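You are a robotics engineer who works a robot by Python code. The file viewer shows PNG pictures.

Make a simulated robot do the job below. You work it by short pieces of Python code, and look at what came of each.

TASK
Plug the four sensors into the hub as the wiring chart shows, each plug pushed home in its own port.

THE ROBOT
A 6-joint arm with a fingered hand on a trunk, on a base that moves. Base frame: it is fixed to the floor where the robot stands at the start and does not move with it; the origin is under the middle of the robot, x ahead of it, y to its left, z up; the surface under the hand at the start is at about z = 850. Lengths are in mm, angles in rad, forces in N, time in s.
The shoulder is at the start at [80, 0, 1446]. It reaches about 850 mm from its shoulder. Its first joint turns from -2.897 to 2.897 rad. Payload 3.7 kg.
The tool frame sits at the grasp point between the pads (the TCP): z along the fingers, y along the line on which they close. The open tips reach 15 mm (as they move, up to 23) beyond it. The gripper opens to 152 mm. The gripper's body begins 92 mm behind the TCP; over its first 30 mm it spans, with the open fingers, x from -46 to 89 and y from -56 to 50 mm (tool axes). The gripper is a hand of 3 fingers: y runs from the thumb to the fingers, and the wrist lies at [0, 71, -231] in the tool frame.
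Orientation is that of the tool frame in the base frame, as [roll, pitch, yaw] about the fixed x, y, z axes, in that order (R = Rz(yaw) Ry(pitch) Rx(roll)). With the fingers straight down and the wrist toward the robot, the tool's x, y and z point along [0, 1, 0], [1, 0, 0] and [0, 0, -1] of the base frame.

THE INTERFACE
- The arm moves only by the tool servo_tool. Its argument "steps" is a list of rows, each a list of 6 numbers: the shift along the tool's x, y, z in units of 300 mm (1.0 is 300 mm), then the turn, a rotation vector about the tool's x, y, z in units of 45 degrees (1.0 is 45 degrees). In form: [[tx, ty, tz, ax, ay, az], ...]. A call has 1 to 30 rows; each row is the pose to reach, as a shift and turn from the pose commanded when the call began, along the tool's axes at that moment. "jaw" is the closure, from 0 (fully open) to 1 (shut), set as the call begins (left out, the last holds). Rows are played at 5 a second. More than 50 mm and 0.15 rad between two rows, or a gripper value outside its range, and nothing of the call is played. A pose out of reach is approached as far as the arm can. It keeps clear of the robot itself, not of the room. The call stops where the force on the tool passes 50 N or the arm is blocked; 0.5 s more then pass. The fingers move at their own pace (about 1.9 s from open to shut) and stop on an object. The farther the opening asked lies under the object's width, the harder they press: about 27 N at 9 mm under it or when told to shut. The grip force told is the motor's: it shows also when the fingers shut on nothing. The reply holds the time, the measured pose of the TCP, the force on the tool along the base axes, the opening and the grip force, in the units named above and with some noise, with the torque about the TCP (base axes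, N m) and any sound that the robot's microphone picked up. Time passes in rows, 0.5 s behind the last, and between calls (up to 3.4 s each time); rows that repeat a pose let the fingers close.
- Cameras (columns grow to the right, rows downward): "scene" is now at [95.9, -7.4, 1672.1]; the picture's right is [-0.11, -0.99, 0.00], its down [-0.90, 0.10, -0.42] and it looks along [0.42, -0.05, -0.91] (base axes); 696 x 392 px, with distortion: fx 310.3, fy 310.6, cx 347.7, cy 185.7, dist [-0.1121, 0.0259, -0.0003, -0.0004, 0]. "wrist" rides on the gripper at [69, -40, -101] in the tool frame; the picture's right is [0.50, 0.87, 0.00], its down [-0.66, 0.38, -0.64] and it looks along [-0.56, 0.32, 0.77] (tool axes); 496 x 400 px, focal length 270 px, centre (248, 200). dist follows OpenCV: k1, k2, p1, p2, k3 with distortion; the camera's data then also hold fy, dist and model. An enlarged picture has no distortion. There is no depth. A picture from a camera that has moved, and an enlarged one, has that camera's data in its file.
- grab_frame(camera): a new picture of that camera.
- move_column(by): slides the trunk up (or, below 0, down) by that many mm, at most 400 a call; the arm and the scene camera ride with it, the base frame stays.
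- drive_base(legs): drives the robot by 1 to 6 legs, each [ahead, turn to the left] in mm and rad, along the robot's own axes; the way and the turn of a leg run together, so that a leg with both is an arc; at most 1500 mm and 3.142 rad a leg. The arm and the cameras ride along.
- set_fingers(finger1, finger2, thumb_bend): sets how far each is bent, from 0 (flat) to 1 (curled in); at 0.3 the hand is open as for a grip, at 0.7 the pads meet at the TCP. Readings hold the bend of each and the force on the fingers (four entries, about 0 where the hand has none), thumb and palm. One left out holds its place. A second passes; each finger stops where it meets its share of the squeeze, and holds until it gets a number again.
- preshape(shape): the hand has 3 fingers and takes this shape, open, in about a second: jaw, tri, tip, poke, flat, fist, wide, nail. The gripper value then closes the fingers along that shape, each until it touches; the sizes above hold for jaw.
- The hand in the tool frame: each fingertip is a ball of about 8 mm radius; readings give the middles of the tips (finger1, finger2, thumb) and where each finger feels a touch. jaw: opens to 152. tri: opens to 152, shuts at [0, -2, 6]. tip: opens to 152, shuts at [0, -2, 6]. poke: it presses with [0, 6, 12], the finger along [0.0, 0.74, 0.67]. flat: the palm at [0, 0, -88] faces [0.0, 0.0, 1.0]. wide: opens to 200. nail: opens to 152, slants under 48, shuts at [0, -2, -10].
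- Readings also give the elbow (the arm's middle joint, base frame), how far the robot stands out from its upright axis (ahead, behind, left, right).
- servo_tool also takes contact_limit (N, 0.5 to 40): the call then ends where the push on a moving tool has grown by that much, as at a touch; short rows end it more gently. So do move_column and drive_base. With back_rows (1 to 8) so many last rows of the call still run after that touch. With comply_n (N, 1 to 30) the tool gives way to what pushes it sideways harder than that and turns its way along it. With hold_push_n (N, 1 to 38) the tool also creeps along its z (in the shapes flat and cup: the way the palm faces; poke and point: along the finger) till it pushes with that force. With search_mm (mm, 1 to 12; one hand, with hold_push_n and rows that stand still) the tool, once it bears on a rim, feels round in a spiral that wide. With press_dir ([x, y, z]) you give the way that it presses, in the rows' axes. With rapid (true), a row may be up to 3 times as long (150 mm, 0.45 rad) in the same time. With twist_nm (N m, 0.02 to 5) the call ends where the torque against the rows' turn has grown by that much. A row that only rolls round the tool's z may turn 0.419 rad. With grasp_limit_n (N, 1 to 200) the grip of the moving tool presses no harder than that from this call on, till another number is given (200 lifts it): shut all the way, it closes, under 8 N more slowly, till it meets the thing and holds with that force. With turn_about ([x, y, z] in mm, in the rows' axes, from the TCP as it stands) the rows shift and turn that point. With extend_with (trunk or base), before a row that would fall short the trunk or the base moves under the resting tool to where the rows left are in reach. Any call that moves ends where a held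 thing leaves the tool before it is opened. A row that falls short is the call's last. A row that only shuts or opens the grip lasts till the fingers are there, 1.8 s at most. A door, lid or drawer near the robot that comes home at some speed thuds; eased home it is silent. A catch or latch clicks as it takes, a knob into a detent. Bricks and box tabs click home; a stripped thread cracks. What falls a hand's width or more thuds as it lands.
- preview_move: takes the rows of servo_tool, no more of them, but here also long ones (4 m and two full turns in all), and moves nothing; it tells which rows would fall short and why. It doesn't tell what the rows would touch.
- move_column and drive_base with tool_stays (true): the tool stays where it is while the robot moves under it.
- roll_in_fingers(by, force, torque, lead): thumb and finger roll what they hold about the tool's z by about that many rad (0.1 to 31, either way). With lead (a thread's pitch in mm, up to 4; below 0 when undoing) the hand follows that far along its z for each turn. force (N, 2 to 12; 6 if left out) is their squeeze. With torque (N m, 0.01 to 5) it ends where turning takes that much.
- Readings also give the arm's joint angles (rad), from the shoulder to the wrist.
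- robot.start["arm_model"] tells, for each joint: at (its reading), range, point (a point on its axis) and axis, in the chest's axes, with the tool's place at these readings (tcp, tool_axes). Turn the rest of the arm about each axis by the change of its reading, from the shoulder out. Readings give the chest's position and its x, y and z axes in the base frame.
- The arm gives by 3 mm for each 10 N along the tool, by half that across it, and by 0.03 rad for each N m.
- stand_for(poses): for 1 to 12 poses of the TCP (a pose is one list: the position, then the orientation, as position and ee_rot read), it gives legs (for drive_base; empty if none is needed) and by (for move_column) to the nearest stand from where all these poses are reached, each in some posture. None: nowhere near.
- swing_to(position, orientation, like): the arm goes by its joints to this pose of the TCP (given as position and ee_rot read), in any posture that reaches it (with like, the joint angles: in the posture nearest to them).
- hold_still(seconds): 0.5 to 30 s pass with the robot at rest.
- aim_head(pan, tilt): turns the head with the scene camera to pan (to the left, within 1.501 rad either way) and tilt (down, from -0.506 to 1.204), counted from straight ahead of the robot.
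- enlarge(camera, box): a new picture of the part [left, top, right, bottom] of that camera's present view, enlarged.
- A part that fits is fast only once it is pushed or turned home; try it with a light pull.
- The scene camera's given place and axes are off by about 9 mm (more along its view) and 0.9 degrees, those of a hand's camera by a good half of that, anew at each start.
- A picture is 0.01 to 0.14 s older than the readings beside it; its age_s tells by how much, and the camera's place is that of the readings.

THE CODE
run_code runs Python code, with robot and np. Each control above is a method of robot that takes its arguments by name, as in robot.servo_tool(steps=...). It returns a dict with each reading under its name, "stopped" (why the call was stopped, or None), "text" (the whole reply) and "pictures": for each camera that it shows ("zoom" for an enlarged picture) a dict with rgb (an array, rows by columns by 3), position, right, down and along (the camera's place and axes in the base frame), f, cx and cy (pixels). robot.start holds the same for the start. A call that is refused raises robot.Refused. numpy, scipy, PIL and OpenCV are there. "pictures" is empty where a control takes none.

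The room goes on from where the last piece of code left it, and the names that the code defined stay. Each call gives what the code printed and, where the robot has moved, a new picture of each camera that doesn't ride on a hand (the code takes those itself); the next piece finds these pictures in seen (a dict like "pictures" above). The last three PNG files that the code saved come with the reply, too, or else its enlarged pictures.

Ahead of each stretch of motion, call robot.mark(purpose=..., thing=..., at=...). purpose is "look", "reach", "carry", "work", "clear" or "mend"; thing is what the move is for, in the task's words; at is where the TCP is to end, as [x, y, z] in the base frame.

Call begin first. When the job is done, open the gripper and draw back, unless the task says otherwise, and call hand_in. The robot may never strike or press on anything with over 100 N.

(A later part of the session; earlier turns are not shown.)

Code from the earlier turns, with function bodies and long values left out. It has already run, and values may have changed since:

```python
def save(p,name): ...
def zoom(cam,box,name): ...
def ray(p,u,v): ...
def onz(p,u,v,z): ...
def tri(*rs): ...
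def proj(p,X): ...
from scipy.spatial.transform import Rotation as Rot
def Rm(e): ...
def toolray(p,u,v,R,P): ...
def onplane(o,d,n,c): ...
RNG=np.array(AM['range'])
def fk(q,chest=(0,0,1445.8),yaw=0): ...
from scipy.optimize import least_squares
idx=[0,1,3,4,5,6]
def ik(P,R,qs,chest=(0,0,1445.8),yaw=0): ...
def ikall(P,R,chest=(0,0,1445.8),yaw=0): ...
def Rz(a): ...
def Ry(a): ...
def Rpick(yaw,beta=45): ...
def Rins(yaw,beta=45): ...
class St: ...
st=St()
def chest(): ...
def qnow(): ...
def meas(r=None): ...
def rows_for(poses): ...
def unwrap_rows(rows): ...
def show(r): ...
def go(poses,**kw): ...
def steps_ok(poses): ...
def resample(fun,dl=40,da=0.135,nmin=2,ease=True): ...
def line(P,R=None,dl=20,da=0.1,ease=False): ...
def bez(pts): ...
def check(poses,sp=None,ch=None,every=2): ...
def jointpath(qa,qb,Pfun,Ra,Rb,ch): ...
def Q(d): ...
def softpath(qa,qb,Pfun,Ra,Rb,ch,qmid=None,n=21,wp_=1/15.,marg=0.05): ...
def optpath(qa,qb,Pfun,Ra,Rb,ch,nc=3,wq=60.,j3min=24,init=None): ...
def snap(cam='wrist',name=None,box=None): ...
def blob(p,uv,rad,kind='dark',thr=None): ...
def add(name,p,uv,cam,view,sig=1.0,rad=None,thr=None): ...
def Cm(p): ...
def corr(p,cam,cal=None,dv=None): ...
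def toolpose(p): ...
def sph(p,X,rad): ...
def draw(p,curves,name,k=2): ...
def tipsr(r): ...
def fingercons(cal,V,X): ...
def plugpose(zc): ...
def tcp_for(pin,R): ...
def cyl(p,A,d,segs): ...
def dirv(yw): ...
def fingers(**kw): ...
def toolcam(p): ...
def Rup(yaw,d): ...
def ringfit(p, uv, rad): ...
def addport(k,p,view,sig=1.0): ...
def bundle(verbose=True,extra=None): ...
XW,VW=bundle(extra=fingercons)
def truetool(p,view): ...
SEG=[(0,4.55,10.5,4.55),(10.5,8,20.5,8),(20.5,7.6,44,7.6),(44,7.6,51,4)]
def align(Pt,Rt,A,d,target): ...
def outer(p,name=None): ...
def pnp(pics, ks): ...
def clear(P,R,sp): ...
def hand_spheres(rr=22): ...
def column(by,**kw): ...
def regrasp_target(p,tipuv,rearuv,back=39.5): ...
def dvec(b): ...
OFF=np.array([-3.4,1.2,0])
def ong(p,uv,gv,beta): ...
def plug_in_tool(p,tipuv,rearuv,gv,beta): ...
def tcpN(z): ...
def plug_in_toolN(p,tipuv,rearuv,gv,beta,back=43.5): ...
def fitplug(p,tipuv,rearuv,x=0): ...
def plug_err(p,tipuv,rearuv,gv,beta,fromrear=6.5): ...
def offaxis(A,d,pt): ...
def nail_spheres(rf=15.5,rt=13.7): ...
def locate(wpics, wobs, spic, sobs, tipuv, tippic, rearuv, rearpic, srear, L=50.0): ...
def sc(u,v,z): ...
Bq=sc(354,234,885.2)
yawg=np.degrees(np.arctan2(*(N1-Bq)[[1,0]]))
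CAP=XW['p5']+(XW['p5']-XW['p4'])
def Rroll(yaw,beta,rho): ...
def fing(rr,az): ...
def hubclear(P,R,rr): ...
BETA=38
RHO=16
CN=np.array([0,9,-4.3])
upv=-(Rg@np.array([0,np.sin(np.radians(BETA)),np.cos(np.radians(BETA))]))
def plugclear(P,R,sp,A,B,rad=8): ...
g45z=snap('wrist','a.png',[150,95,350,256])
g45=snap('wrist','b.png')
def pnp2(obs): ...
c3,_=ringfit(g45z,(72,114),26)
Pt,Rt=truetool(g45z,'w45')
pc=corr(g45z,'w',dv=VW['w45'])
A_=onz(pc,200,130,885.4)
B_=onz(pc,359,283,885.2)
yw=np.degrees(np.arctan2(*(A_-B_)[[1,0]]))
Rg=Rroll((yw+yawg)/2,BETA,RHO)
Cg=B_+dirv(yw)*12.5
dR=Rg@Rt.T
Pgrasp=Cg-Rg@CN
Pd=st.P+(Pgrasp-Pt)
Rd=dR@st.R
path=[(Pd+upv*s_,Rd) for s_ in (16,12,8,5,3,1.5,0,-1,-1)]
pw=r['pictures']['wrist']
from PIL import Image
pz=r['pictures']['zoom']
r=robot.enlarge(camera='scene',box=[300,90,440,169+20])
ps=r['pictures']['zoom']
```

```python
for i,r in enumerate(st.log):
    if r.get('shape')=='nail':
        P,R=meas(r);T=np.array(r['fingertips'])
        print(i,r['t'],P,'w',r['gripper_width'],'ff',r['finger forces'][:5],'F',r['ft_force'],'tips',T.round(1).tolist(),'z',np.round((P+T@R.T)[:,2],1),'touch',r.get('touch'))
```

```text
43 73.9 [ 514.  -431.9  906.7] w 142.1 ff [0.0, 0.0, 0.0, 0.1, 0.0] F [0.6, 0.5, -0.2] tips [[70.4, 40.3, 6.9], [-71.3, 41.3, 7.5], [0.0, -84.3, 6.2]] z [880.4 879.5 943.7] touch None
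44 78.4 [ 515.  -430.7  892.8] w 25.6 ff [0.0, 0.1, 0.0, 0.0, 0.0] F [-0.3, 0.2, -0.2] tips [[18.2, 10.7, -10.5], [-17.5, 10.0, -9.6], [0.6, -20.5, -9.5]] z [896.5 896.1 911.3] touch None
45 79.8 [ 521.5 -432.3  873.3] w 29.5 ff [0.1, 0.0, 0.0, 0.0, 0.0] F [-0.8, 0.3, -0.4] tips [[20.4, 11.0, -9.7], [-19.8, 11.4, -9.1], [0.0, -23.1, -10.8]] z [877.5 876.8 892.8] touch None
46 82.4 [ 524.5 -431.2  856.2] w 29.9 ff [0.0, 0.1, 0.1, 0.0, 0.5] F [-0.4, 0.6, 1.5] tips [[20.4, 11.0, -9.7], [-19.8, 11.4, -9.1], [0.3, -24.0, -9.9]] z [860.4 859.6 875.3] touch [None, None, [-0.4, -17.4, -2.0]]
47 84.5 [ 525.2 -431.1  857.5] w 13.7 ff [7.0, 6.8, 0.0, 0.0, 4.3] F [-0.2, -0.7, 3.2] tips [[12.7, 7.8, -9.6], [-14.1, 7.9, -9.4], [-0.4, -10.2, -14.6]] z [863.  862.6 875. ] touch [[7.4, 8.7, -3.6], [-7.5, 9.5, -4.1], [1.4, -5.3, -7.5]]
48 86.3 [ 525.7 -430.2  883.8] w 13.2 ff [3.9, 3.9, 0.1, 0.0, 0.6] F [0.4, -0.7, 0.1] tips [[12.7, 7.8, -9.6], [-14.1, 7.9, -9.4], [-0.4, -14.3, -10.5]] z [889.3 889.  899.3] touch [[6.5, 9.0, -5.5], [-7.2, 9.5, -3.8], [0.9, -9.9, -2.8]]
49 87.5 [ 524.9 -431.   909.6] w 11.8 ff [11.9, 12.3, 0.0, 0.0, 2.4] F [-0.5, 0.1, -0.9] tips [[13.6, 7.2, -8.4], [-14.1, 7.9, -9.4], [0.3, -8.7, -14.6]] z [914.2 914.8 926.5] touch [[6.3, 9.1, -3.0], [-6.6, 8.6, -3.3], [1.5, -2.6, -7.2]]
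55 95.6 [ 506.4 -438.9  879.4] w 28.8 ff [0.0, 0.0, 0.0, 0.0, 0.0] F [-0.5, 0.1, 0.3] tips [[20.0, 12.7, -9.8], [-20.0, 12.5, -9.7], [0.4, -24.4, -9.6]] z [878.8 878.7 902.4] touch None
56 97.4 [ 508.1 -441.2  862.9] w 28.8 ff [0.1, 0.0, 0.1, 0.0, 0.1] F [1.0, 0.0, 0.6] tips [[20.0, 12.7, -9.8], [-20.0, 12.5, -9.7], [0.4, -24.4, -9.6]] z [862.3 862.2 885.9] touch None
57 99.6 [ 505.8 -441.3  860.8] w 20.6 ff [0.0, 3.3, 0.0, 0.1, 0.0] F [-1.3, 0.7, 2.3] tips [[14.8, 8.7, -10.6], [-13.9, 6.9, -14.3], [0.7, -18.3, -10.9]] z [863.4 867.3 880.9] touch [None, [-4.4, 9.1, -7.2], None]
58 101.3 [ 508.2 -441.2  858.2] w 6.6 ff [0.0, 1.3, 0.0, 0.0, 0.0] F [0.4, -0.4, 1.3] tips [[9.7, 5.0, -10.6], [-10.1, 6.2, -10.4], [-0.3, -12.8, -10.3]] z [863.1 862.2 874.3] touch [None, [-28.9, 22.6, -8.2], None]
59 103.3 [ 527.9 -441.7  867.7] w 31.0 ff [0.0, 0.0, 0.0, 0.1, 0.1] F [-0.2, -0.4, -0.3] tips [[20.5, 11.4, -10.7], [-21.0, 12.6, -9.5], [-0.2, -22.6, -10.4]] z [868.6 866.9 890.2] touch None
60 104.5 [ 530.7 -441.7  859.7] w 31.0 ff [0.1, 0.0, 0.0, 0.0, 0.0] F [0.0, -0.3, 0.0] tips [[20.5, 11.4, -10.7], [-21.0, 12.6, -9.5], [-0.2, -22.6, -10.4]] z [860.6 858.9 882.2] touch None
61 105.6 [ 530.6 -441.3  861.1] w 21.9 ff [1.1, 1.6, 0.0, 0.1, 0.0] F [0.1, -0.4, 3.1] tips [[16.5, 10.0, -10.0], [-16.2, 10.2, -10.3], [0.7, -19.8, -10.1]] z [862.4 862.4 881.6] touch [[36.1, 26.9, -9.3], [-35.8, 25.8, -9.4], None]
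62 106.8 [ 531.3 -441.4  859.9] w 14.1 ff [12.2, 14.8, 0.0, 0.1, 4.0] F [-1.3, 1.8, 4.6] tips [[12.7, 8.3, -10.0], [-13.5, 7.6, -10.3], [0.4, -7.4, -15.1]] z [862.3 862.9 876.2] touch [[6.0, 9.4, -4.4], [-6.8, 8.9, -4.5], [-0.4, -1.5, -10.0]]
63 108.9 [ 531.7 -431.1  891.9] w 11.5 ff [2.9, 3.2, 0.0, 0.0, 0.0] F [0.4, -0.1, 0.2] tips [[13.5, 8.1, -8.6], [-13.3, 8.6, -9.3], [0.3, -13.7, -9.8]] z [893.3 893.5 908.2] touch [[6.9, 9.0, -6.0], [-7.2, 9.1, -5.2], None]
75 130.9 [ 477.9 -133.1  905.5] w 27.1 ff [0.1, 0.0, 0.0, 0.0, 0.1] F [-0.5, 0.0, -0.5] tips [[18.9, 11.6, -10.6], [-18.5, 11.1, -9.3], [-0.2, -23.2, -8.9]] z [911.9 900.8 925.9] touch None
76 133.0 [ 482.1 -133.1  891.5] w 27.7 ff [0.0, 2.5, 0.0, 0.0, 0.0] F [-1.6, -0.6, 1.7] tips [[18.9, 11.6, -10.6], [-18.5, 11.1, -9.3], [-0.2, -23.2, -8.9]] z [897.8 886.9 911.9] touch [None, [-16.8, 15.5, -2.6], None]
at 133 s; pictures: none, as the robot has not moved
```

```python
pz=snap('wrist',None,[150,95,350,256])
for gv in (2.15,4.15,6.15):
    plug_err(pz,(174,143),(342,317),gv,38)
P,R=meas()
for dz in (0,2,3):
  for rr in (22,18,15.5): print(dz,rr,hubclear(P-upv*dz,R,rr))
print(CAP)
```

```text
tip [  2.758 -18.164  16.919] rear [  1.826  19.734 -12.69 ] len 48.1 yaw err -1.1 x off 2.1 ahead -1.6
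tip [  1.512 -17.744  19.129] rear [  0.563  20.861 -11.032] len 49.0 yaw err -1.1 x off 0.8 ahead -1.5
tip [  0.267 -17.324  21.34 ] rear [-0.7   21.988 -9.374] len 49.9 yaw err -1.1 x off -0.5 ahead -1.4
0 22 [10.3  5.3  2.2 41.6 24.6 52.4]
0 18 [10.6  6.   2.5 39.6 22.3 48.8]
0 15.5 [10.7  6.7  3.4 38.5 20.8 46.6]
2 22 [ 8.4  3.5  0.4 41.1 22.7 51.3]
2 18 [ 8.6  4.2  0.6 39.1 20.4 47.8]
2 15.5 [ 8.8  4.9  1.5 37.9 18.9 45.6]
3 22 [ 7.4  2.6 -0.5 40.9 21.8 50.8]
3 18 [ 7.7  3.3 -0.4 38.8 19.4 47.3]
3 15.5 [ 7.8  4.   0.5 37.6 17.9 45.1]
[ 493.884 -182.684  877.966]
at 133 s; pictures: 322_zoom.png
```

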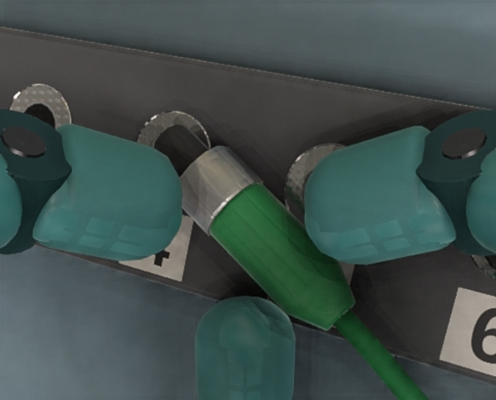

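```python
P0=st.P.copy();xt=Rd[:,0]
P1=P0-upv*2.4+xt*0.6
robot.mark(purpose='mend',thing='green plug (B4): grip it again',at=(P1-upv*0.9).round(1).tolist())
r=go([(P1,Rd),(P1,Rd)],jaw=0.85)
print(np.array(r['fingertips']),r['finger forces'],r['touch'])
pz=snap('wrist','h2z.png',[150,95,350,256])
if max(r['finger forces'])<7:
    P2=P1-upv*0.9
    r=go([(P2,Rd),(P2,Rd),(P2,Rd)],jaw=1.0,grasp_limit_n=15)
    print(np.array(r['fingertips']),r['finger forces'],r['touch'])
    pz=snap('wrist','h3z.png',[150,95,350,256])
```

```text
t 133.8 | stopped None | position [483.2, -132.4, 888.7] | ee_rot [-2.488, -0.281, -0.509] | ft_force [-0.2, 0.3, 1.0] | torque [0.0, 0.01, -0.01] | gripper_width 20.9 | finger_force 0.1 | bend [0.72, 0.72, 0.96] | finger forces [5.4, 6.5, 0.0, 0.2, 0.1, 0.0] | fingertips [[12.6, 7.7, -12.1], [-13.6, 8.1, -11.7], [0.8, -13.8, -13.3]] | q [  46.   17.   82.   80. -105.   80.] chest [0.4, -1.1, 1335.3]
   touch [[6.6, 10.1, -5.7], [-7.4, 9.4, -5.8], None]
   joints allow a turn about the tool's z of [1.571, -0.175]
[[ 12.6   7.7 -12.1]
 [-13.6   8.1 -11.7]
 [  0.8 -13.8 -13.3]] [5.4, 6.5, 0.0, 0.2, 0.1, 0.0] [[6.6, 10.1, -5.7], [-7.4, 9.4, -5.8], None]
t 135.7 | stopped None | position [482.4, -133.3, 888.6] | ee_rot [-2.483, -0.283, -0.511] | ft_force [-1.0, 1.1, 3.4] | torque [0.02, 0.06, -0.01] | gripper_width 11.3 | finger_force 10.5 | bend [0.71, 0.72, 0.93] | finger forces [8.5, 10.7, 0.1, 0.1, 3.3, 0.0] | fingertips [[14.7, 8.1, -9.0], [-13.8, 7.1, -11.7], [0.0, -8.5, -11.5]] | q [  46.   17.   82.   80. -105.   80.] chest [-0.6, 0.2, 1334.4]
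   mean force [-1.15, 0.89, 3.52]
   touch [[8.0, 10.9, -2.7], [-8.1, 10.0, -3.0], [2.3, -3.0, -5.0]]
   joints allow a turn about the tool's z of [1.571, -0.175]
[[ 14.7   8.1  -9. ]
 [-13.8   7.1 -11.7]
 [  0.   -8.5 -11.5]] [8.5, 10.7, 0.1, 0.1, 3.3, 0.0] [[8.0, 10.9, -2.7], [-8.1, 10.0, -3.0], [2.3, -3.0, -5.0]]
at 136 s; pictures: scene, h2z.png, h3z.png
```

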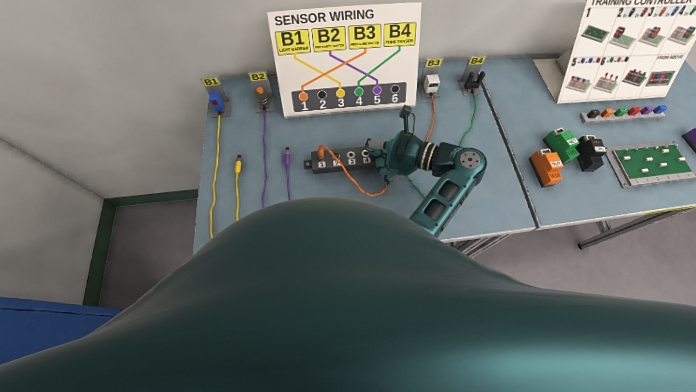

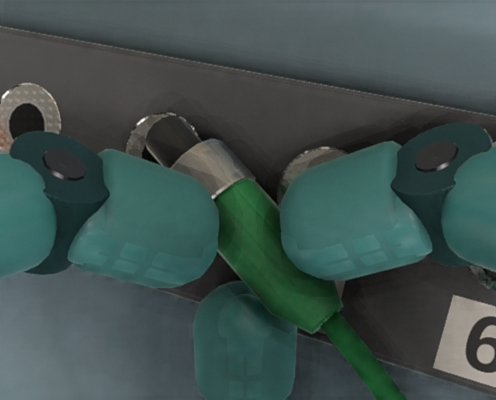

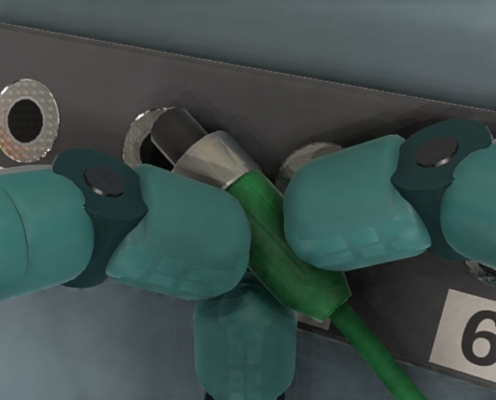

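```python
P0=st.P.copy()
robot.mark(purpose='carry',thing='green plug (B4) to port 4',at=(P0+[0,0,26]).round(1).tolist())
r=go([(P0+[0,0,z],Rd) for z in (3,8,14,20,26)])
pz=snap('wrist','h4z.png',[150,95,350,256]);pw=snap('wrist','h4w.png')
ps=snap('scene','h4s.png',[340,120,420,180])
```

```text
t 137.2 | stopped None | position [482.9, -132.6, 914.9] | ee_rot [-2.486, -0.283, -0.511] | ft_force [0.2, 0.1, 0.2] | torque [0.03, 0.0, 0.01] | gripper_width 8.3 | finger_force 15.2 | bend [0.71, 0.73, 0.91] | finger forces [15.2, 14.2, 0.0, 0.1, 3.9, 0.1] | fingertips [[14.7, 8.1, -9.0], [-11.9, 6.9, -11.9], [0.2, -6.0, -12.0]] | q [  46.   17.   87.   81. -106.   85.] chest [-0.6, -0.4, 1333.6]
   touch [[9.4, 10.3, -2.8], [-5.0, 9.0, -4.0], [2.7, -1.3, -3.9]]
   joints allow a turn about the tool's z of [1.396, -0.175]
at 137 s; pictures: scene, h4z.png, h4w.png, h4s.png
```

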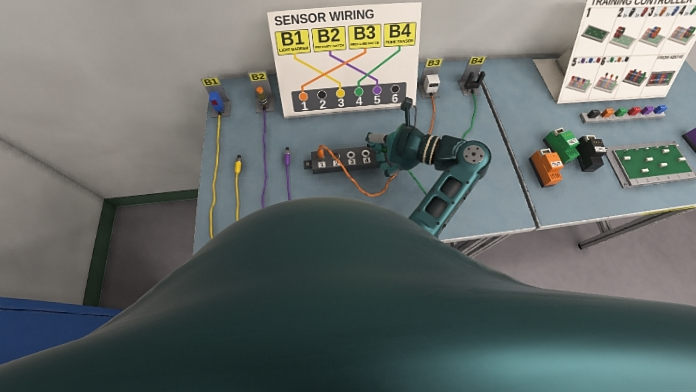

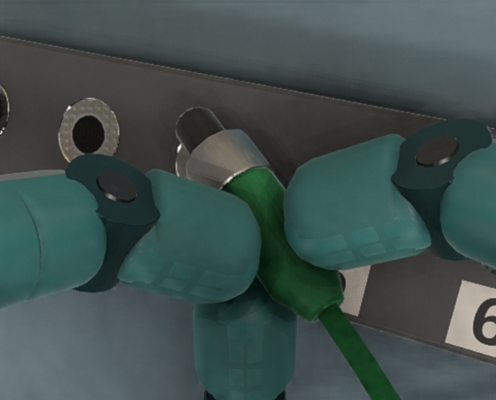

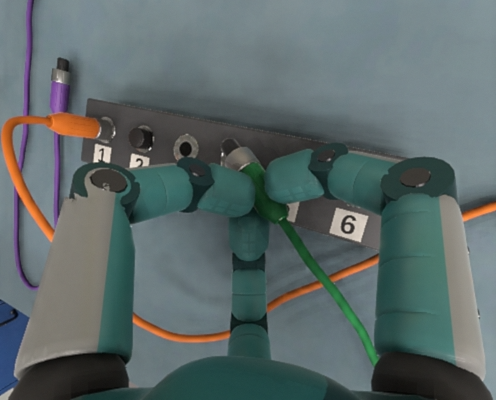

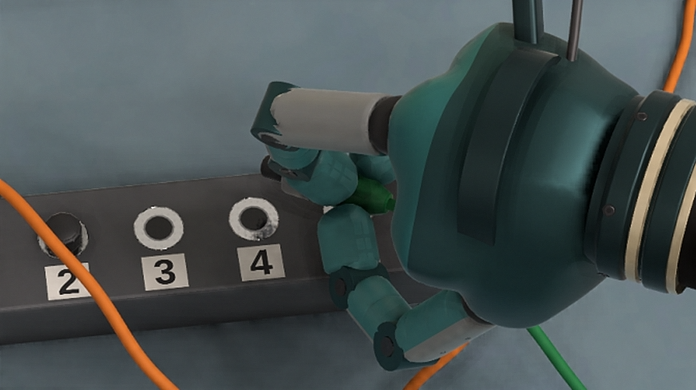

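```python
pa=snap('wrist',None,[205,128,273,183]);pb=snap('wrist',None,[245,185,313,240])
pz=snap('wrist',None,[150,95,350,256])
for x in (0,2.2,4):
    A,d=fitplug(pz,(194,122),(331,312),x)
A,d=fitplug(pz,(194,122),(331,312),2.2)
print(SEG)
draw(pa,cyl(toolcam(pa),A,d,SEG),'h5a.png');draw(pb,cyl(toolcam(pb),A,d,SEG),'h5b.png');draw(pz,cyl(toolcam(pz),A,d,SEG),'h5z.png')
print(offaxis(A,d,[2,9.6,-3.4]),offaxis(A,d,[2.7,-1.3,-3.9]))
```

```text
tip [  0.    -13.314  34.449] rear [  0.     18.813 -10.226] len 55.0 beta 54.3
tip [  2.2   -14.18   30.145] rear [  2.2    16.93  -13.116] len 53.3 beta 54.3
tip [  4.    -14.888  26.624] rear [  4.     15.39  -15.481] len 51.9 beta 54.3
tip [  2.2   -14.18   30.145] rear [  2.2    16.93  -13.116] len 53.3 beta 54.3
[(0, 4.55, 10.5, 4.55), (10.5, 8, 20.5, 8), (20.5, 7.6, 44, 7.6), (44, 7.6, 51, 4)]
[41.1 -0.3] [35.2 -9.4]
at 137 s; pictures: h5a.png, h5b.png, h5z.png
```

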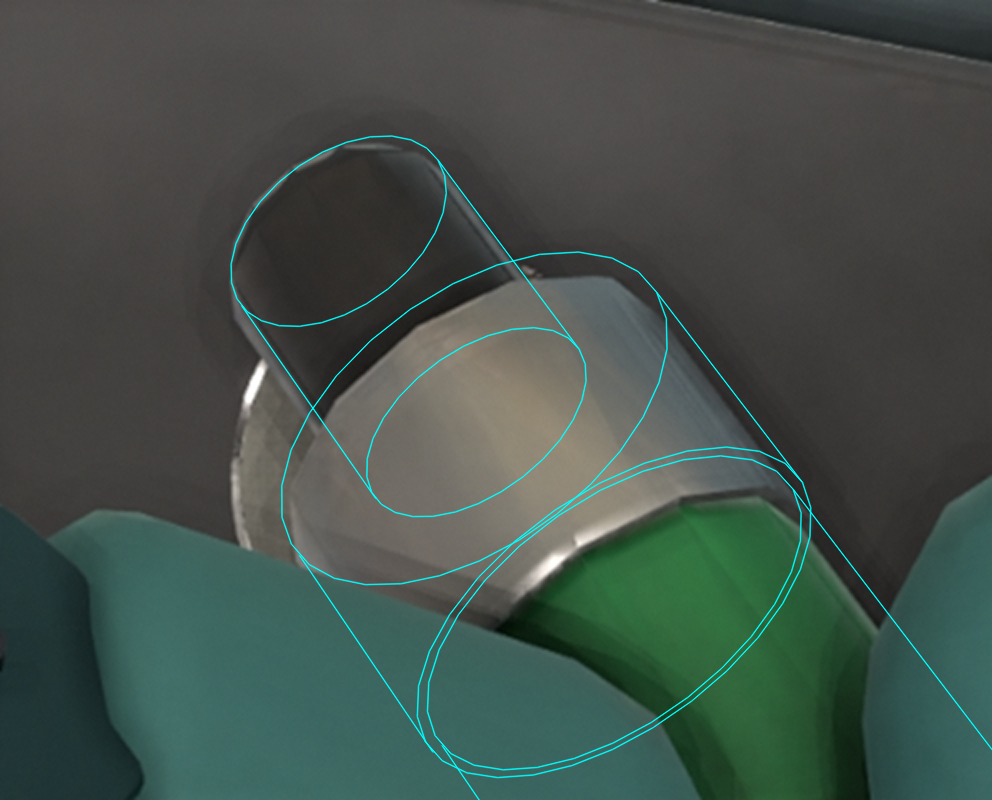

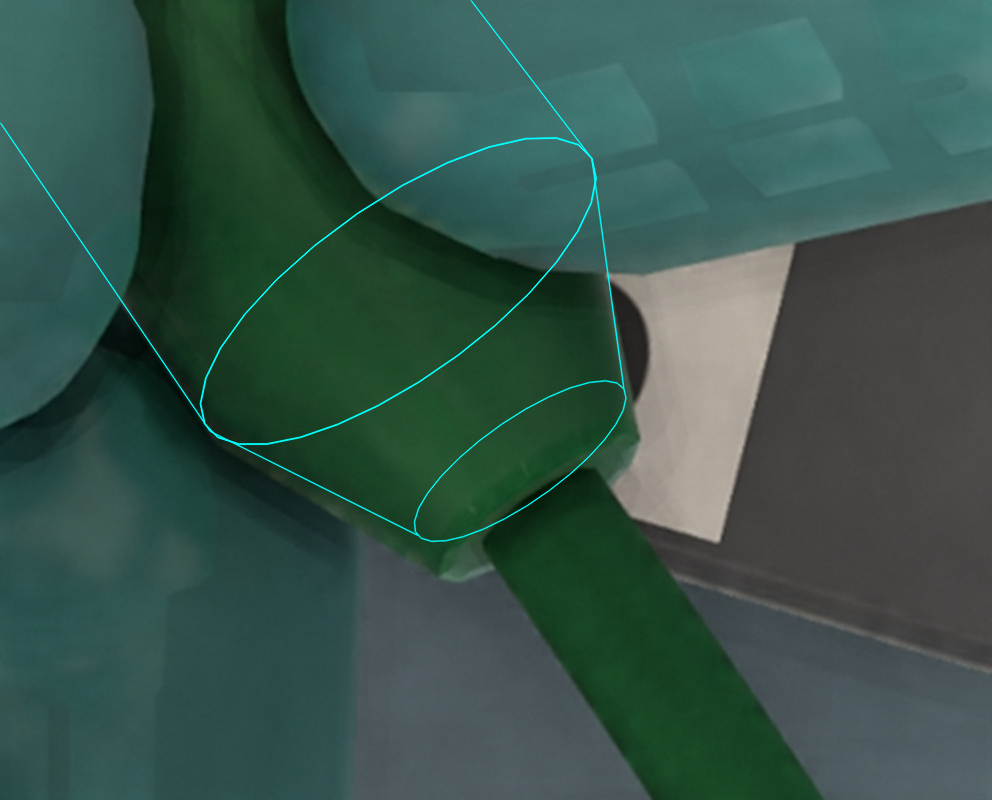

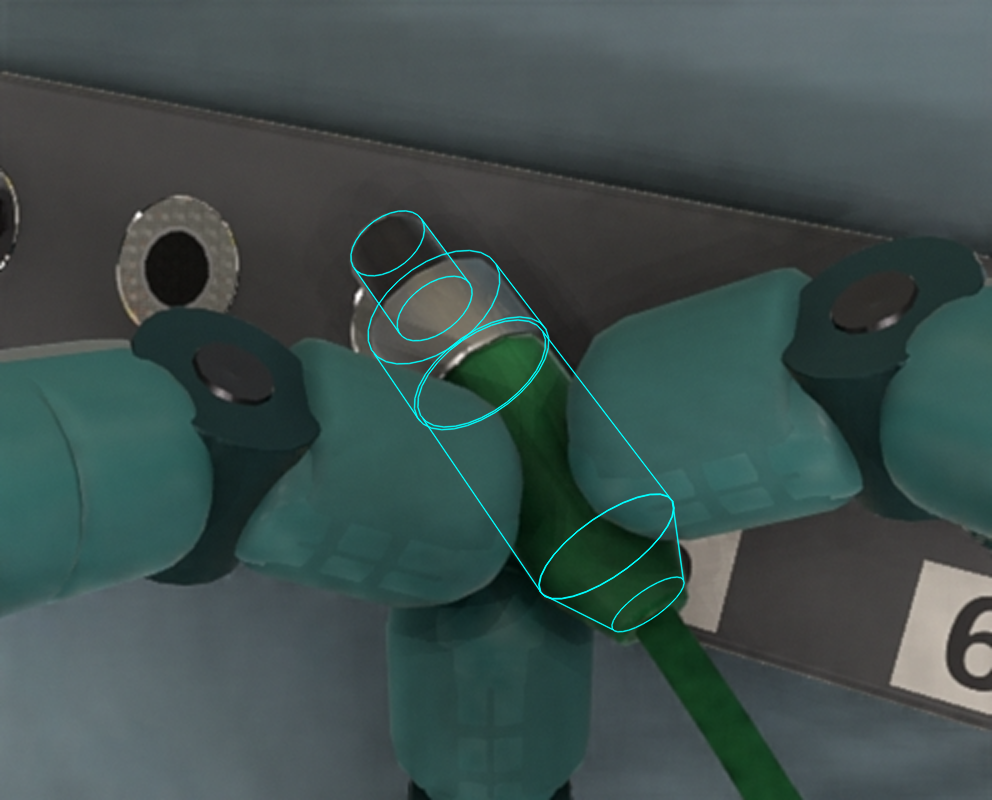

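```python
A,d=fitplug(pz,(195,123),(333,314),3.0);A=A+d*-0.5
BETA=54;DIR=d.copy();TIP=A.copy()
sp=nail_spheres(15,7)
for yw in (25,32,40,48,56):
    R=Rup(yw,DIR);P=XW['p4'] if 'p4' in XW else None
    if P is None: print(XW.keys());break
    P=P+[0,0,10]-R@TIP
    q,e=ik(P,R,np.radians([20,10,0,80,60,-100,140]),chest())
    print(yw,P.round(1),np.degrees(q[idx]).round(),round(e,1),clear(P,R,sp),clear(P-[0,0,20.5],R,sp))
print(np.degrees(RNG[idx]))
```

```text
tip [  3.    -14.238  28.373] rear [  3.     16.65  -14.479] len 52.8 beta 54.2
25 [ 497.  -102.9  918.8] [   8.   38.   74.    2. -108.  148.] 0.0 [55. 18. 76. 36. 44.] [34. -2. 66. 24. 39.]
32 [ 496.4 -102.5  918.8] [   7.   36.   76.    3. -109.  142.] 0.0 [55. 18. 75. 35. 48.] [34. -3. 64. 23. 41.]
40 [ 495.7 -102.2  918.8] [   6.   35.   79.    3. -111.  135.] 0.0 [55. 18. 75. 35. 46.] [34. -3. 65. 23. 33.]
48 [ 494.9 -102.   918.8] [   5.   33.   82.    4. -112.  128.] 0.0 [55. 18. 78. 37. 39.] [34. -3. 67. 26. 25.]
56 [ 494.1 -101.9  918.8] [   5.   32.   85.    4. -114.  121.] 0.0 [55. 18. 82. 41. 32.] [34. -3. 72. 31. 17.]
[[-164.  164.]
 [ -66.  124.]
 [   2.  147.]
 [-164.  164.]
 [-115.   55.]
 [-172.  172.]]
at 137 s; pictures: none, as the robot has not moved
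```

```python
YW=40;Ri=Rup(YW,DIR);Pi=XW['p4']+OFF*0.7+[0,0,9]-Ri@TIP
qa,e=ik(st.P,st.R,qnow(),chest());qb,e=ik(Pi,Ri,np.radians([6,35,0,79,3,-111,135]),chest())
Pf=bez([st.P,st.P+[2,8,14],Pi+[0,-3,10],Pi])
f=optpath(qa,qb,Pf,st.R,Ri,chest());path=resample(f,30,0.12)
check(path,sp)
print([np.round(P+R@TIP).tolist() for P,R in path])
pv=robot.preview_move(steps=unwrap_rows(rows_for(path)));print(pv['text'])
```

```text
15 rows [np.float64(3.639637363696831), 0.1100976919378427]
0 [ 484. -133.  916.] [  45.   18.   88.   79. -106.   88.] 0.0 [ 51.  19. 163. 146.  95.]
2 [ 486. -128.  921.] [  40.   21.   92.   70. -108.  100.] 0.0 [ 63.  27. 162. 138.  85.]
4 [ 489. -122.  922.] [  34.   24.   94.   60. -110.  111.] 0.0 [ 69.  32. 154. 117.  74.]
6 [ 492. -117.  922.] [  28.   27.   94.   48. -110.  120.] 0.0 [ 70.  33. 132.  95.  65.]
8 [ 495. -111.  921.] [  21.   29.   92.   36. -110.  127.] 0.0 [ 69.  32. 112.  76.  60.]
10 [ 496. -106.  919.] [  15.   31.   89.   22. -111.  133.] 0.0 [65. 28. 96. 58. 59.]
12 [ 495. -102.  918.] [   9.   33.   83.    9. -111.  135.] 0.0 [57. 20. 82. 43. 51.]
14 [ 493. -101.  918.] [   6.   35.   79.    3. -111.  135.] 0.0 [54. 17. 77. 36. 43.]
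[[503.0, -112.0, 903.0], [502.0, -110.0, 903.0], [501.0, -108.0, 902.0], [501.0, -107.0, 900.0], [501.0, -106.0, 899.0], [501.0, -105.0, 897.0], [501.0, -104.0, 895.0], [502.0, -103.0, 894.0], [501.0, -103.0, 892.0], [501.0, -103.0, 890.0], [499.0, -103.0, 888.0], [497.0, -104.0, 887.0], [494.0, -105.0, 886.0], [492.0, -106.0, 887.0], [491.0, -107.0, 887.0]]
every row is in reach
fingertips at the last pose, as now bent (base frame): [[501.0, -113.0, 929.0], [486.0, -91.0, 929.0], [502.0, -93.0, 922.0]]
at 137 s; pictures: scene
```

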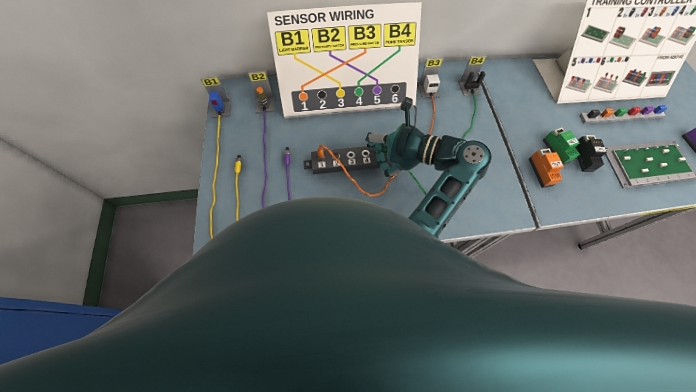

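```python
Pf=bez([st.P,st.P+[2,8,14],Pi+[0,-3,17],Pi])
f=optpath(qa,qb,Pf,st.R,Ri,chest());path=resample(f,30,0.12)
robot.mark(purpose='carry',thing='green plug (B4) to port 4',at=Pi.round(1).tolist())
r=go(path)
pz=snap('wrist','h6z.png',[150,95,350,256]);pw=snap('wrist','h6w.png')
ps=snap('scene','h6s.png',[340,120,400,168])
```

```text
t 140.7 | stopped None | position [492.7, -101.4, 915.3] | ee_rot [2.512, -0.002, -0.869] | ft_force [-0.5, -0.6, -0.5] | torque [0.01, 0.02, 0.04] | gripper_width 8.4 | finger_force 14.9 | bend [0.71, 0.73, 0.89] | finger forces [18.1, 16.7, 0.1, 0.0, 3.5, 0.0] | fingertips [[14.7, 9.3, -9.9], [-13.3, 6.6, -11.2], [0.8, -7.3, -10.3]] | q [   6.   34.   79.    3. -111.  135.] chest [-0.5, -0.4, 1333.7]
   touch [[7.8, 9.8, -3.2], [-5.7, 9.1, -4.5], [3.1, -1.8, -2.3]]
   joints allow a turn about the tool's z of [0.698, -0.175]
at 141 s; pictures: scene, h6z.png, h6w.png, h6s.png
```

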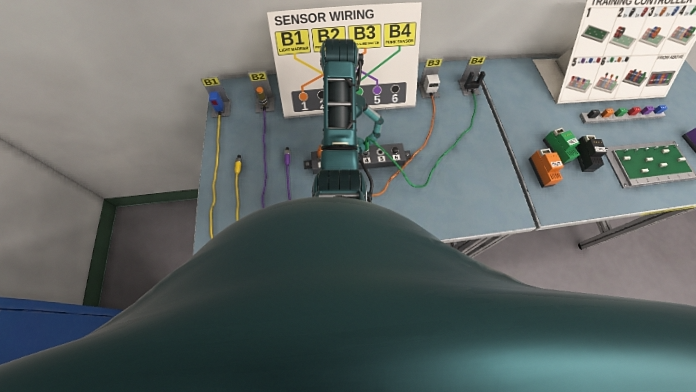

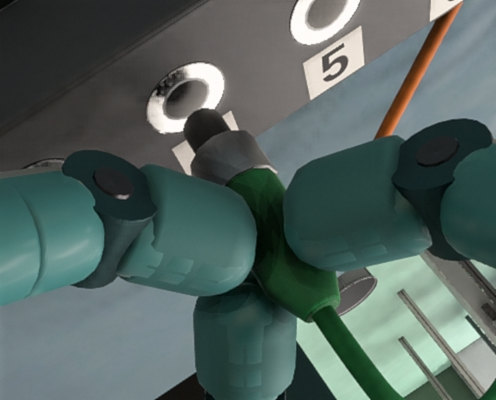

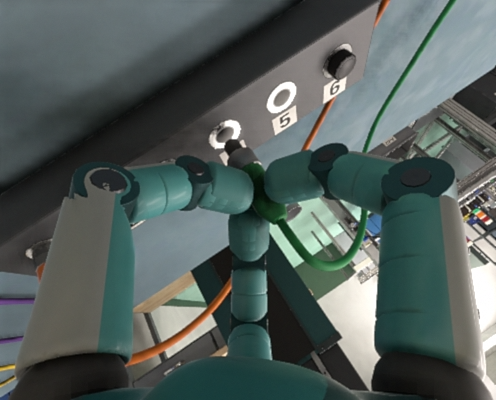

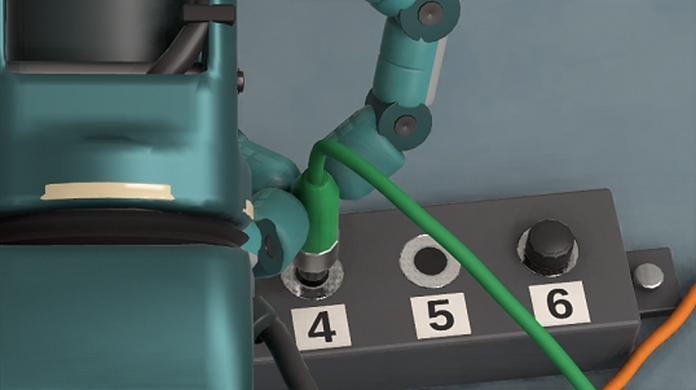

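```python
w1=snap('wrist','h7a.png',[200,108,275,168]);w2=snap('wrist','h7b.png',[250,70,325,130]);w3=snap('wrist',None,[245,185,313,240])
s1=snap('scene','h7s.png',[354,136,394,166])
print(s1['rgb'].shape,w1['rgb'].shape)
for k in ('p4','p5'):
    print(k,proj(corr(w1,'w'),XW[k]),proj(corr(w2,'w'),XW[k]),proj(corr(s1,'s'),XW[k]))
print(st.P, meas()[0], w1['position'], w2['position'])
```

```text
(390, 696, 3) (400, 496, 3)
p4 [160.512 156.269] [-170.088  407.569] [242.353 226.617]
p5 [540.307 -92.471] [209.707 158.829] [431.669 208.527]
[ 493.277 -101.38   917.804] [ 492.7 -101.4  915.3] [608.3 -93.7 974.5] [608.3 -93.7 974.5]
at 141 s; pictures: h7a.png, h7b.png, h7s.png
```

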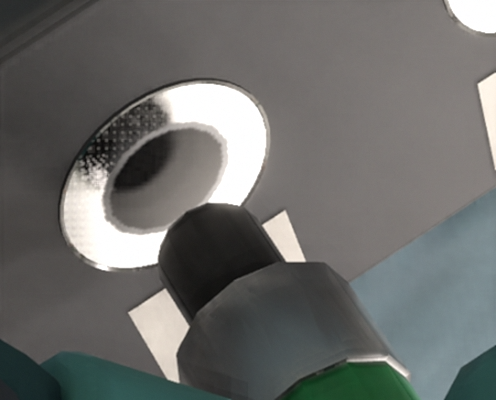

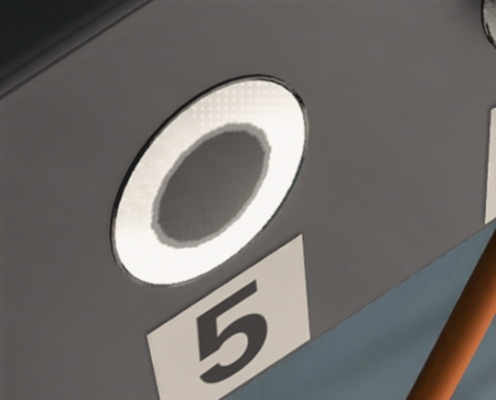

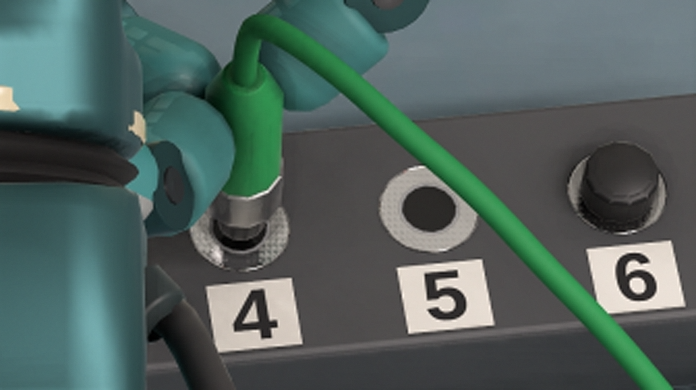

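```python
def locate2(wobs,spic,sobs,tipuv,tippic,rearuv,rearpic,stip,srear,x0c=1.5,L=51.0):
    def g(x):
        dv=x[:6];off=x[6:8];A=x[8:11];B=x[11:14];res=[]
        for p,k,uv,s_ in wobs: res+=list((proj(corr(p,'w',dv=dv),XW[k])-uv)/s_)
        ps=corr(spic,'s')
        for k,uv in sobs: res+=list((proj(ps,XW[k])+off-uv)/0.8)
        res+=list((proj(toolcam(tippic),A)-tipuv)/2.5)+list((proj(toolcam(rearpic),B)-rearuv)/3.5)
        VW['tmp']=dv;Pt,Rt=truetool(tippic,'tmp')
        if srear is not None: res+=list((proj(ps,Pt+Rt@B)+off-srear)/1.5)
        if stip is not None: res+=list((proj(ps,Pt+Rt@A)+off-stip)/1.5)
        res+=[(A[0]-x0c)/3,((A[0]*.25+B[0]*.75)-x0c)/1.2,(np.linalg.norm(A-B)-L)/0.8]+list(x[:3]/3)+list(x[3:6]/0.003)
        return np.array(res)
    x0=np.r_[np.zeros(8),onplane(*ray(toolcam(tippic),*tipuv),[1,0,0],x0c),onplane(*ray(toolcam(rearpic),*rearuv),[1,0,0],x0c)]
    s=least_squares(g,x0,x_scale='jac');g(s.x);Pt,Rt=truetool(tippic,'tmp');A,B=s.x[8:11],s.x[11:14];d=(A-B)/np.linalg.norm(A-B)
    st.soff=s.x[6:8]
    print('cost',round(2*s.cost,1),'tool',Pt,'A',A,'B',B,'L',np.linalg.norm(A-B).round(1),'tip world',Pt+Rt@A,'dir',Rt@d);return Pt,Rt,A,d
save(w3,'h7c.png')
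```

```text
at 141 s; pictures: h7c.png
```

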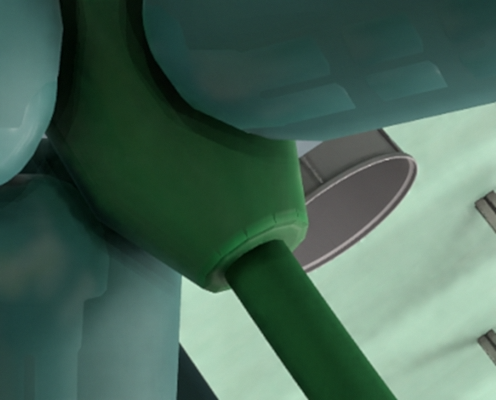

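```python
Pt,Rt,A,d=locate2([(w1,'p4',np.array([165.5,178.5]),1.5),(w2,'p5',np.array([211,185.]),1.5)],s1,[('p5',np.array([429,209.])),('p4',np.array([240.3,227]))],(205,246),w1,(256,258),w3,(240,220),(246,77))
draw(w1,cyl(toolcam(w1),A,d,SEG),'h8a.png')
def scam(p):
    q=corr(p,'s');q['cx']=q['cx']+st.soff[0];q['cy']=q['cy']+st.soff[1];return q
draw(s1,cyl(scam(s1),Pt+Rt@A,Rt@d,SEG),'h8s.png')
print(XW['p4'], 'tip err', Pt+Rt@A-XW['p4'])
```

```text
cost 1.9 tool [ 495.751 -100.514  916.011] A [  2.408 -12.669  30.094] B [  0.557  16.303 -11.874] L 51.0 tip world [ 491.623 -107.233  884.234] dir [ 0.005 -0.046 -0.999]
[ 493.725 -107.758  877.962] tip err [-2.102  0.525  6.272]
at 141 s; pictures: h8a.png, h8s.png
```

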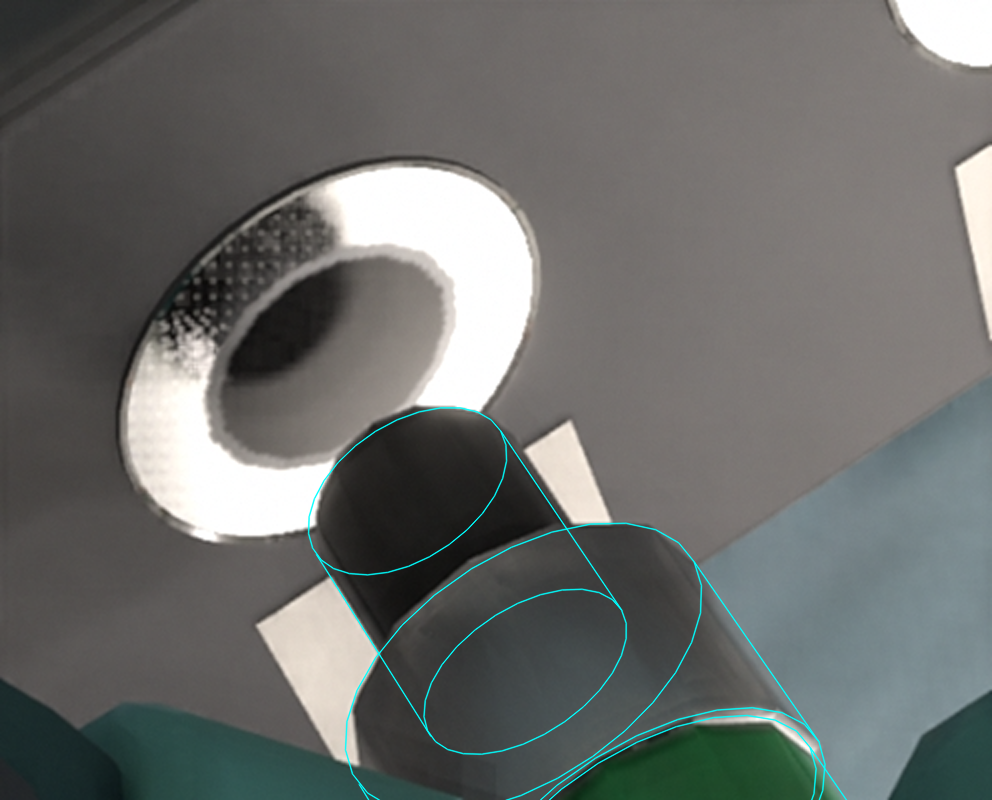

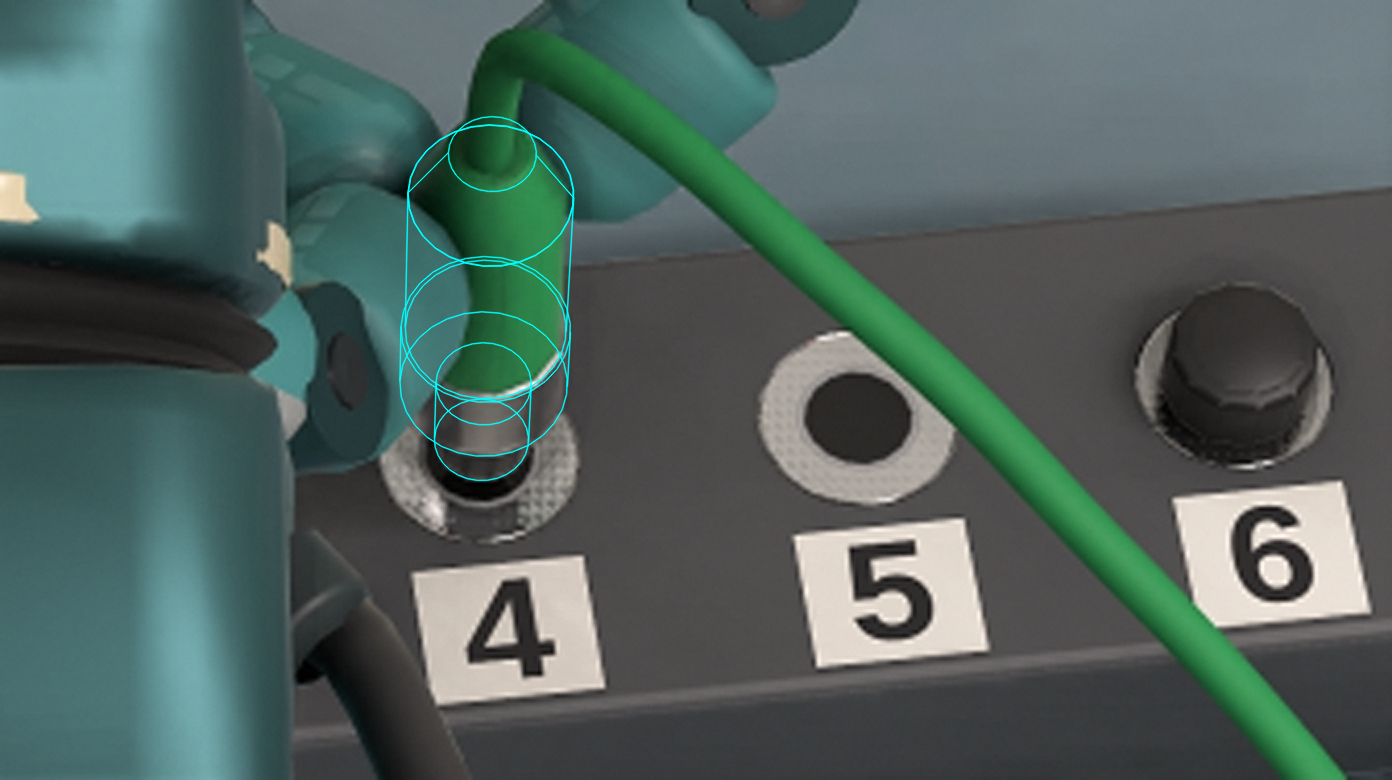

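```python
def align(Pt,Rt,A,d,port,h):
    # commanded pose that puts the tip h above the port, upright
    v=Rt@d;ax=np.cross(v,[0,0,-1]);n=np.linalg.norm(ax);dR=Rot.from_rotvec(ax/n*np.arcsin(n)).as_matrix()
    Rn=dR@st.R;tipc=st.P+st.R@A+(XW[port]+[0,0,h]-(Pt+Rt@A))
    return tipc-Rn@A,Rn
Pa,Ra=align(Pt,Rt,A,d,'p4',0)
TIP=A.copy();DIR=d.copy()
robot.mark(purpose='carry',thing='green plug (B4) into port 4',at=(Pa-[0,0,3]).round(1).tolist())
r=go([(Pa+[0,0,3.5],Ra),(Pa+[0,0,2],Ra),(Pa+[0,0,0],Ra),(Pa+[0,0,-1.5],Ra),(Pa+[0,0,-3],Ra)],contact_limit=3)
w1=snap('wrist','h9a.png',[200,108,275,168]);s1=snap('scene','h9s.png',[354,136,394,166])
print(Pa)
```

```text
t 142.2 | stopped None | position [496.4, -102.1, 908.4] | ee_rot [2.537, 0.034, -0.869] | ft_force [-0.3, 0.4, 2.2] | torque [0.0, 0.05, 0.04] | gripper_width 9.9 | finger_force 15.1 | bend [0.71, 0.73, 0.94] | finger forces [13.8, 13.2, 0.0, 0.0, 5.4, 0.0] | fingertips [[14.7, 9.3, -9.9], [-13.3, 6.6, -11.2], [0.2, -6.1, -13.9]] | q [   7.   35.   77.    6. -109.  134.] chest [-1.0, -0.3, 1333.7]
   touch [[8.0, 10.2, -4.8], [-5.3, 9.1, -3.6], [4.2, -0.7, -6.1]]
   joints allow a turn about the tool's z of [0.698, -0.175]
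[ 495.541 -103.367  911.777]
at 142 s; pictures: scene, h9a.png, h9s.png
```

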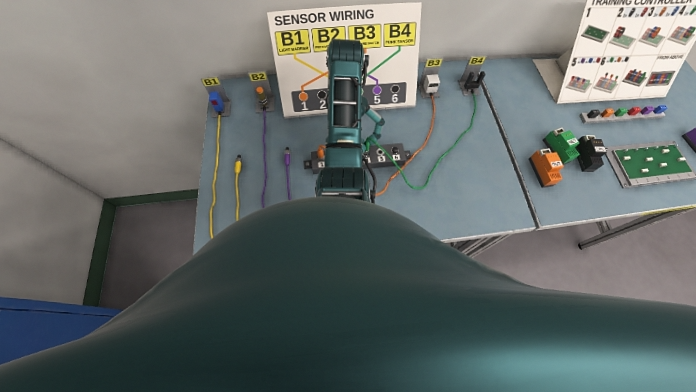

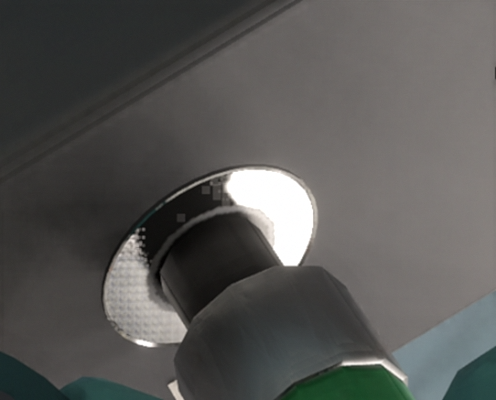

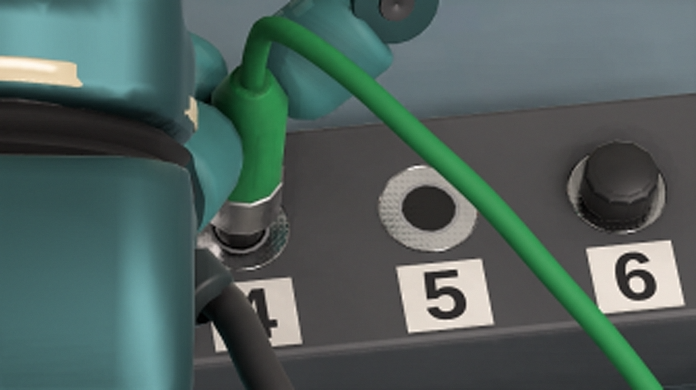

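```python
P0=st.P.copy()
robot.mark(purpose='work',thing='green plug (B4): push home in port 4',at=(P0-[0,0,8]).round(1).tolist())
r=go([(P0-[0,0,z],Ra) for z in (0.5,1.5,3,5,7,9,11,13,14)],jaw=1.0,grasp_limit_n=24,contact_limit=22)
print(r['text'])
w1=snap('wrist','h10a.png',[150,95,350,256]);s1=snap('scene','h10s.png',[354,136,394,166])
```

```text
t 144.5 | stopped None | position [495.3, -102.3, 899.4] | ee_rot [2.538, 0.03, -0.866] | ft_force [1.0, 1.3, 10.9] | torque [-0.02, 0.0, -0.02] | gripper_width 8.3 | finger_force 24.2 | bend [0.71, 0.73, 0.92] | finger forces [24.0, 21.4, 0.0, 0.0, 13.3, 0.1] | fingertips [[14.7, 9.3, -9.9], [-11.9, 6.5, -11.7], [0.4, -4.0, -14.4]] | q [   7.   35.   75.    5. -107.  134.] chest [-1.4, -0.1, 1333.6]
   touch [[8.6, 10.5, -4.4], [-4.9, 6.9, -4.9], [3.8, 1.8, -6.7]]
   joints allow a turn about the tool's z of [0.698, -0.349]
t: 144.5
position: [495.3, -102.3, 899.4]
ee_rot: [2.538, 0.03, -0.866]
ft_force: [1.0, 1.3, 10.9]
torque: [-0.02, 0.0, -0.02]
gripper_width: 8.3
finger_force: 24.2
shape: nail
bend: [0.71, 0.73, 0.92]
finger forces: [24.0, 21.4, 0.0, 0.0, 13.3, 0.1]
fingertips: [[14.7, 9.3, -9.9], [-11.9, 6.5, -11.7], [0.4, -4.0, -14.4]]
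touch: [[8.6, 10.5, -4.4], [-4.9, 6.9, -4.9], [3.8, 1.8, -6.7]]
joint angles: [0.126, 0.604, 0.0, 1.307, 0.094, -1.869, 2.344]
elbow: [300.8, -29.1, 1075.0]
joints allow a turn about the tool's z of: [0.698, -0.349]
trunk travel left (down, up): [-694.0, 146.0]
robot x, y, heading: [0.3, 1.6, -0.002]
stands out: [647.0, 268.0, 304.0, 304.0]
chest position: [-1.4, -0.1, 1333.6]
chest axes: [[1.0, 0.0001, 0.001], [-0.0001, 1.0, -0.0005], [-0.001, 0.0005, 1.0]]
head pan, tilt: [-0.112, 1.133]
at 145 s; pictures: scene, h10a.png, h10s.png
```

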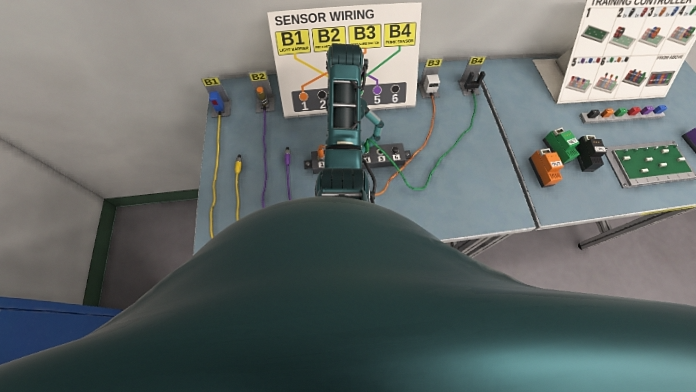

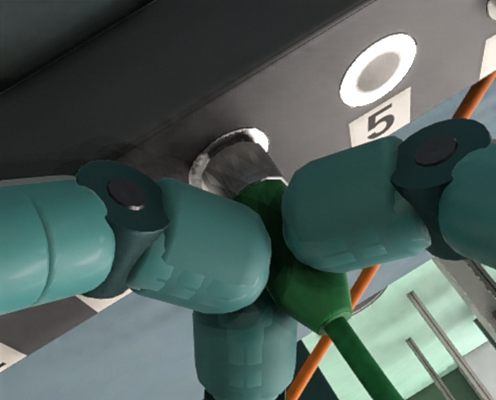

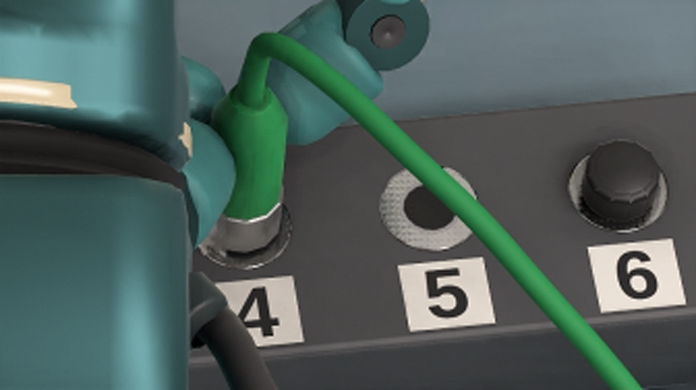

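```python
P0=st.P.copy()
r=go([(P0-[0,0,z],Ra) for z in (1.5,3,4.2)],contact_limit=11)
print(r['text'][-400:])
w1=snap('wrist','h11a.png',[200,115,290,187]);s1=snap('scene','h11s.png',[354,136,394,166])
```

```text
t 145.6 | stopped None | position [495.7, -101.8, 895.1] | ee_rot [2.538, 0.029, -0.869] | ft_force [-1.7, -0.1, 16.2] | torque [-0.08, -0.01, 0.03] | gripper_width 8.6 | finger_force 23.9 | bend [0.71, 0.73, 0.93] | finger forces [25.5, 22.7, 0.0, 0.0, 14.7, 0.1] | fingertips [[14.7, 9.3, -9.9], [-11.9, 6.5, -11.7], [0.4, -4.0, -14.4]] | q [   7.   35.   74.    5. -107.  134.] chest [-2.3, 1.3, 1334.0]
   touch [[8.6, 9.8, -4.1], [-5.3, 8.3, -4.9], [3.7, 2.1, -6.9]]
   joints allow a turn about the tool's z of [0.698, -0.524]
   heard snap
093, -1.859, 2.344]
elbow: [300.8, -29.1, 1075.0]
joints allow a turn about the tool's z of: [0.698, -0.524]
trunk travel left (down, up): [-694.0, 146.0]
robot x, y, heading: [0.3, 1.6, -0.002]
stands out: [647.0, 268.0, 304.0, 304.0]
chest position: [-2.3, 1.3, 1334.0]
chest axes: [[1.0, -0.0001, 0.0021], [0.0001, 1.0, -0.0005], [-0.0021, 0.0005, 1.0]]
head pan, tilt: [-0.112, 1.133]
heard: snap
at 146 s; pictures: scene, h11a.png, h11s.png
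```

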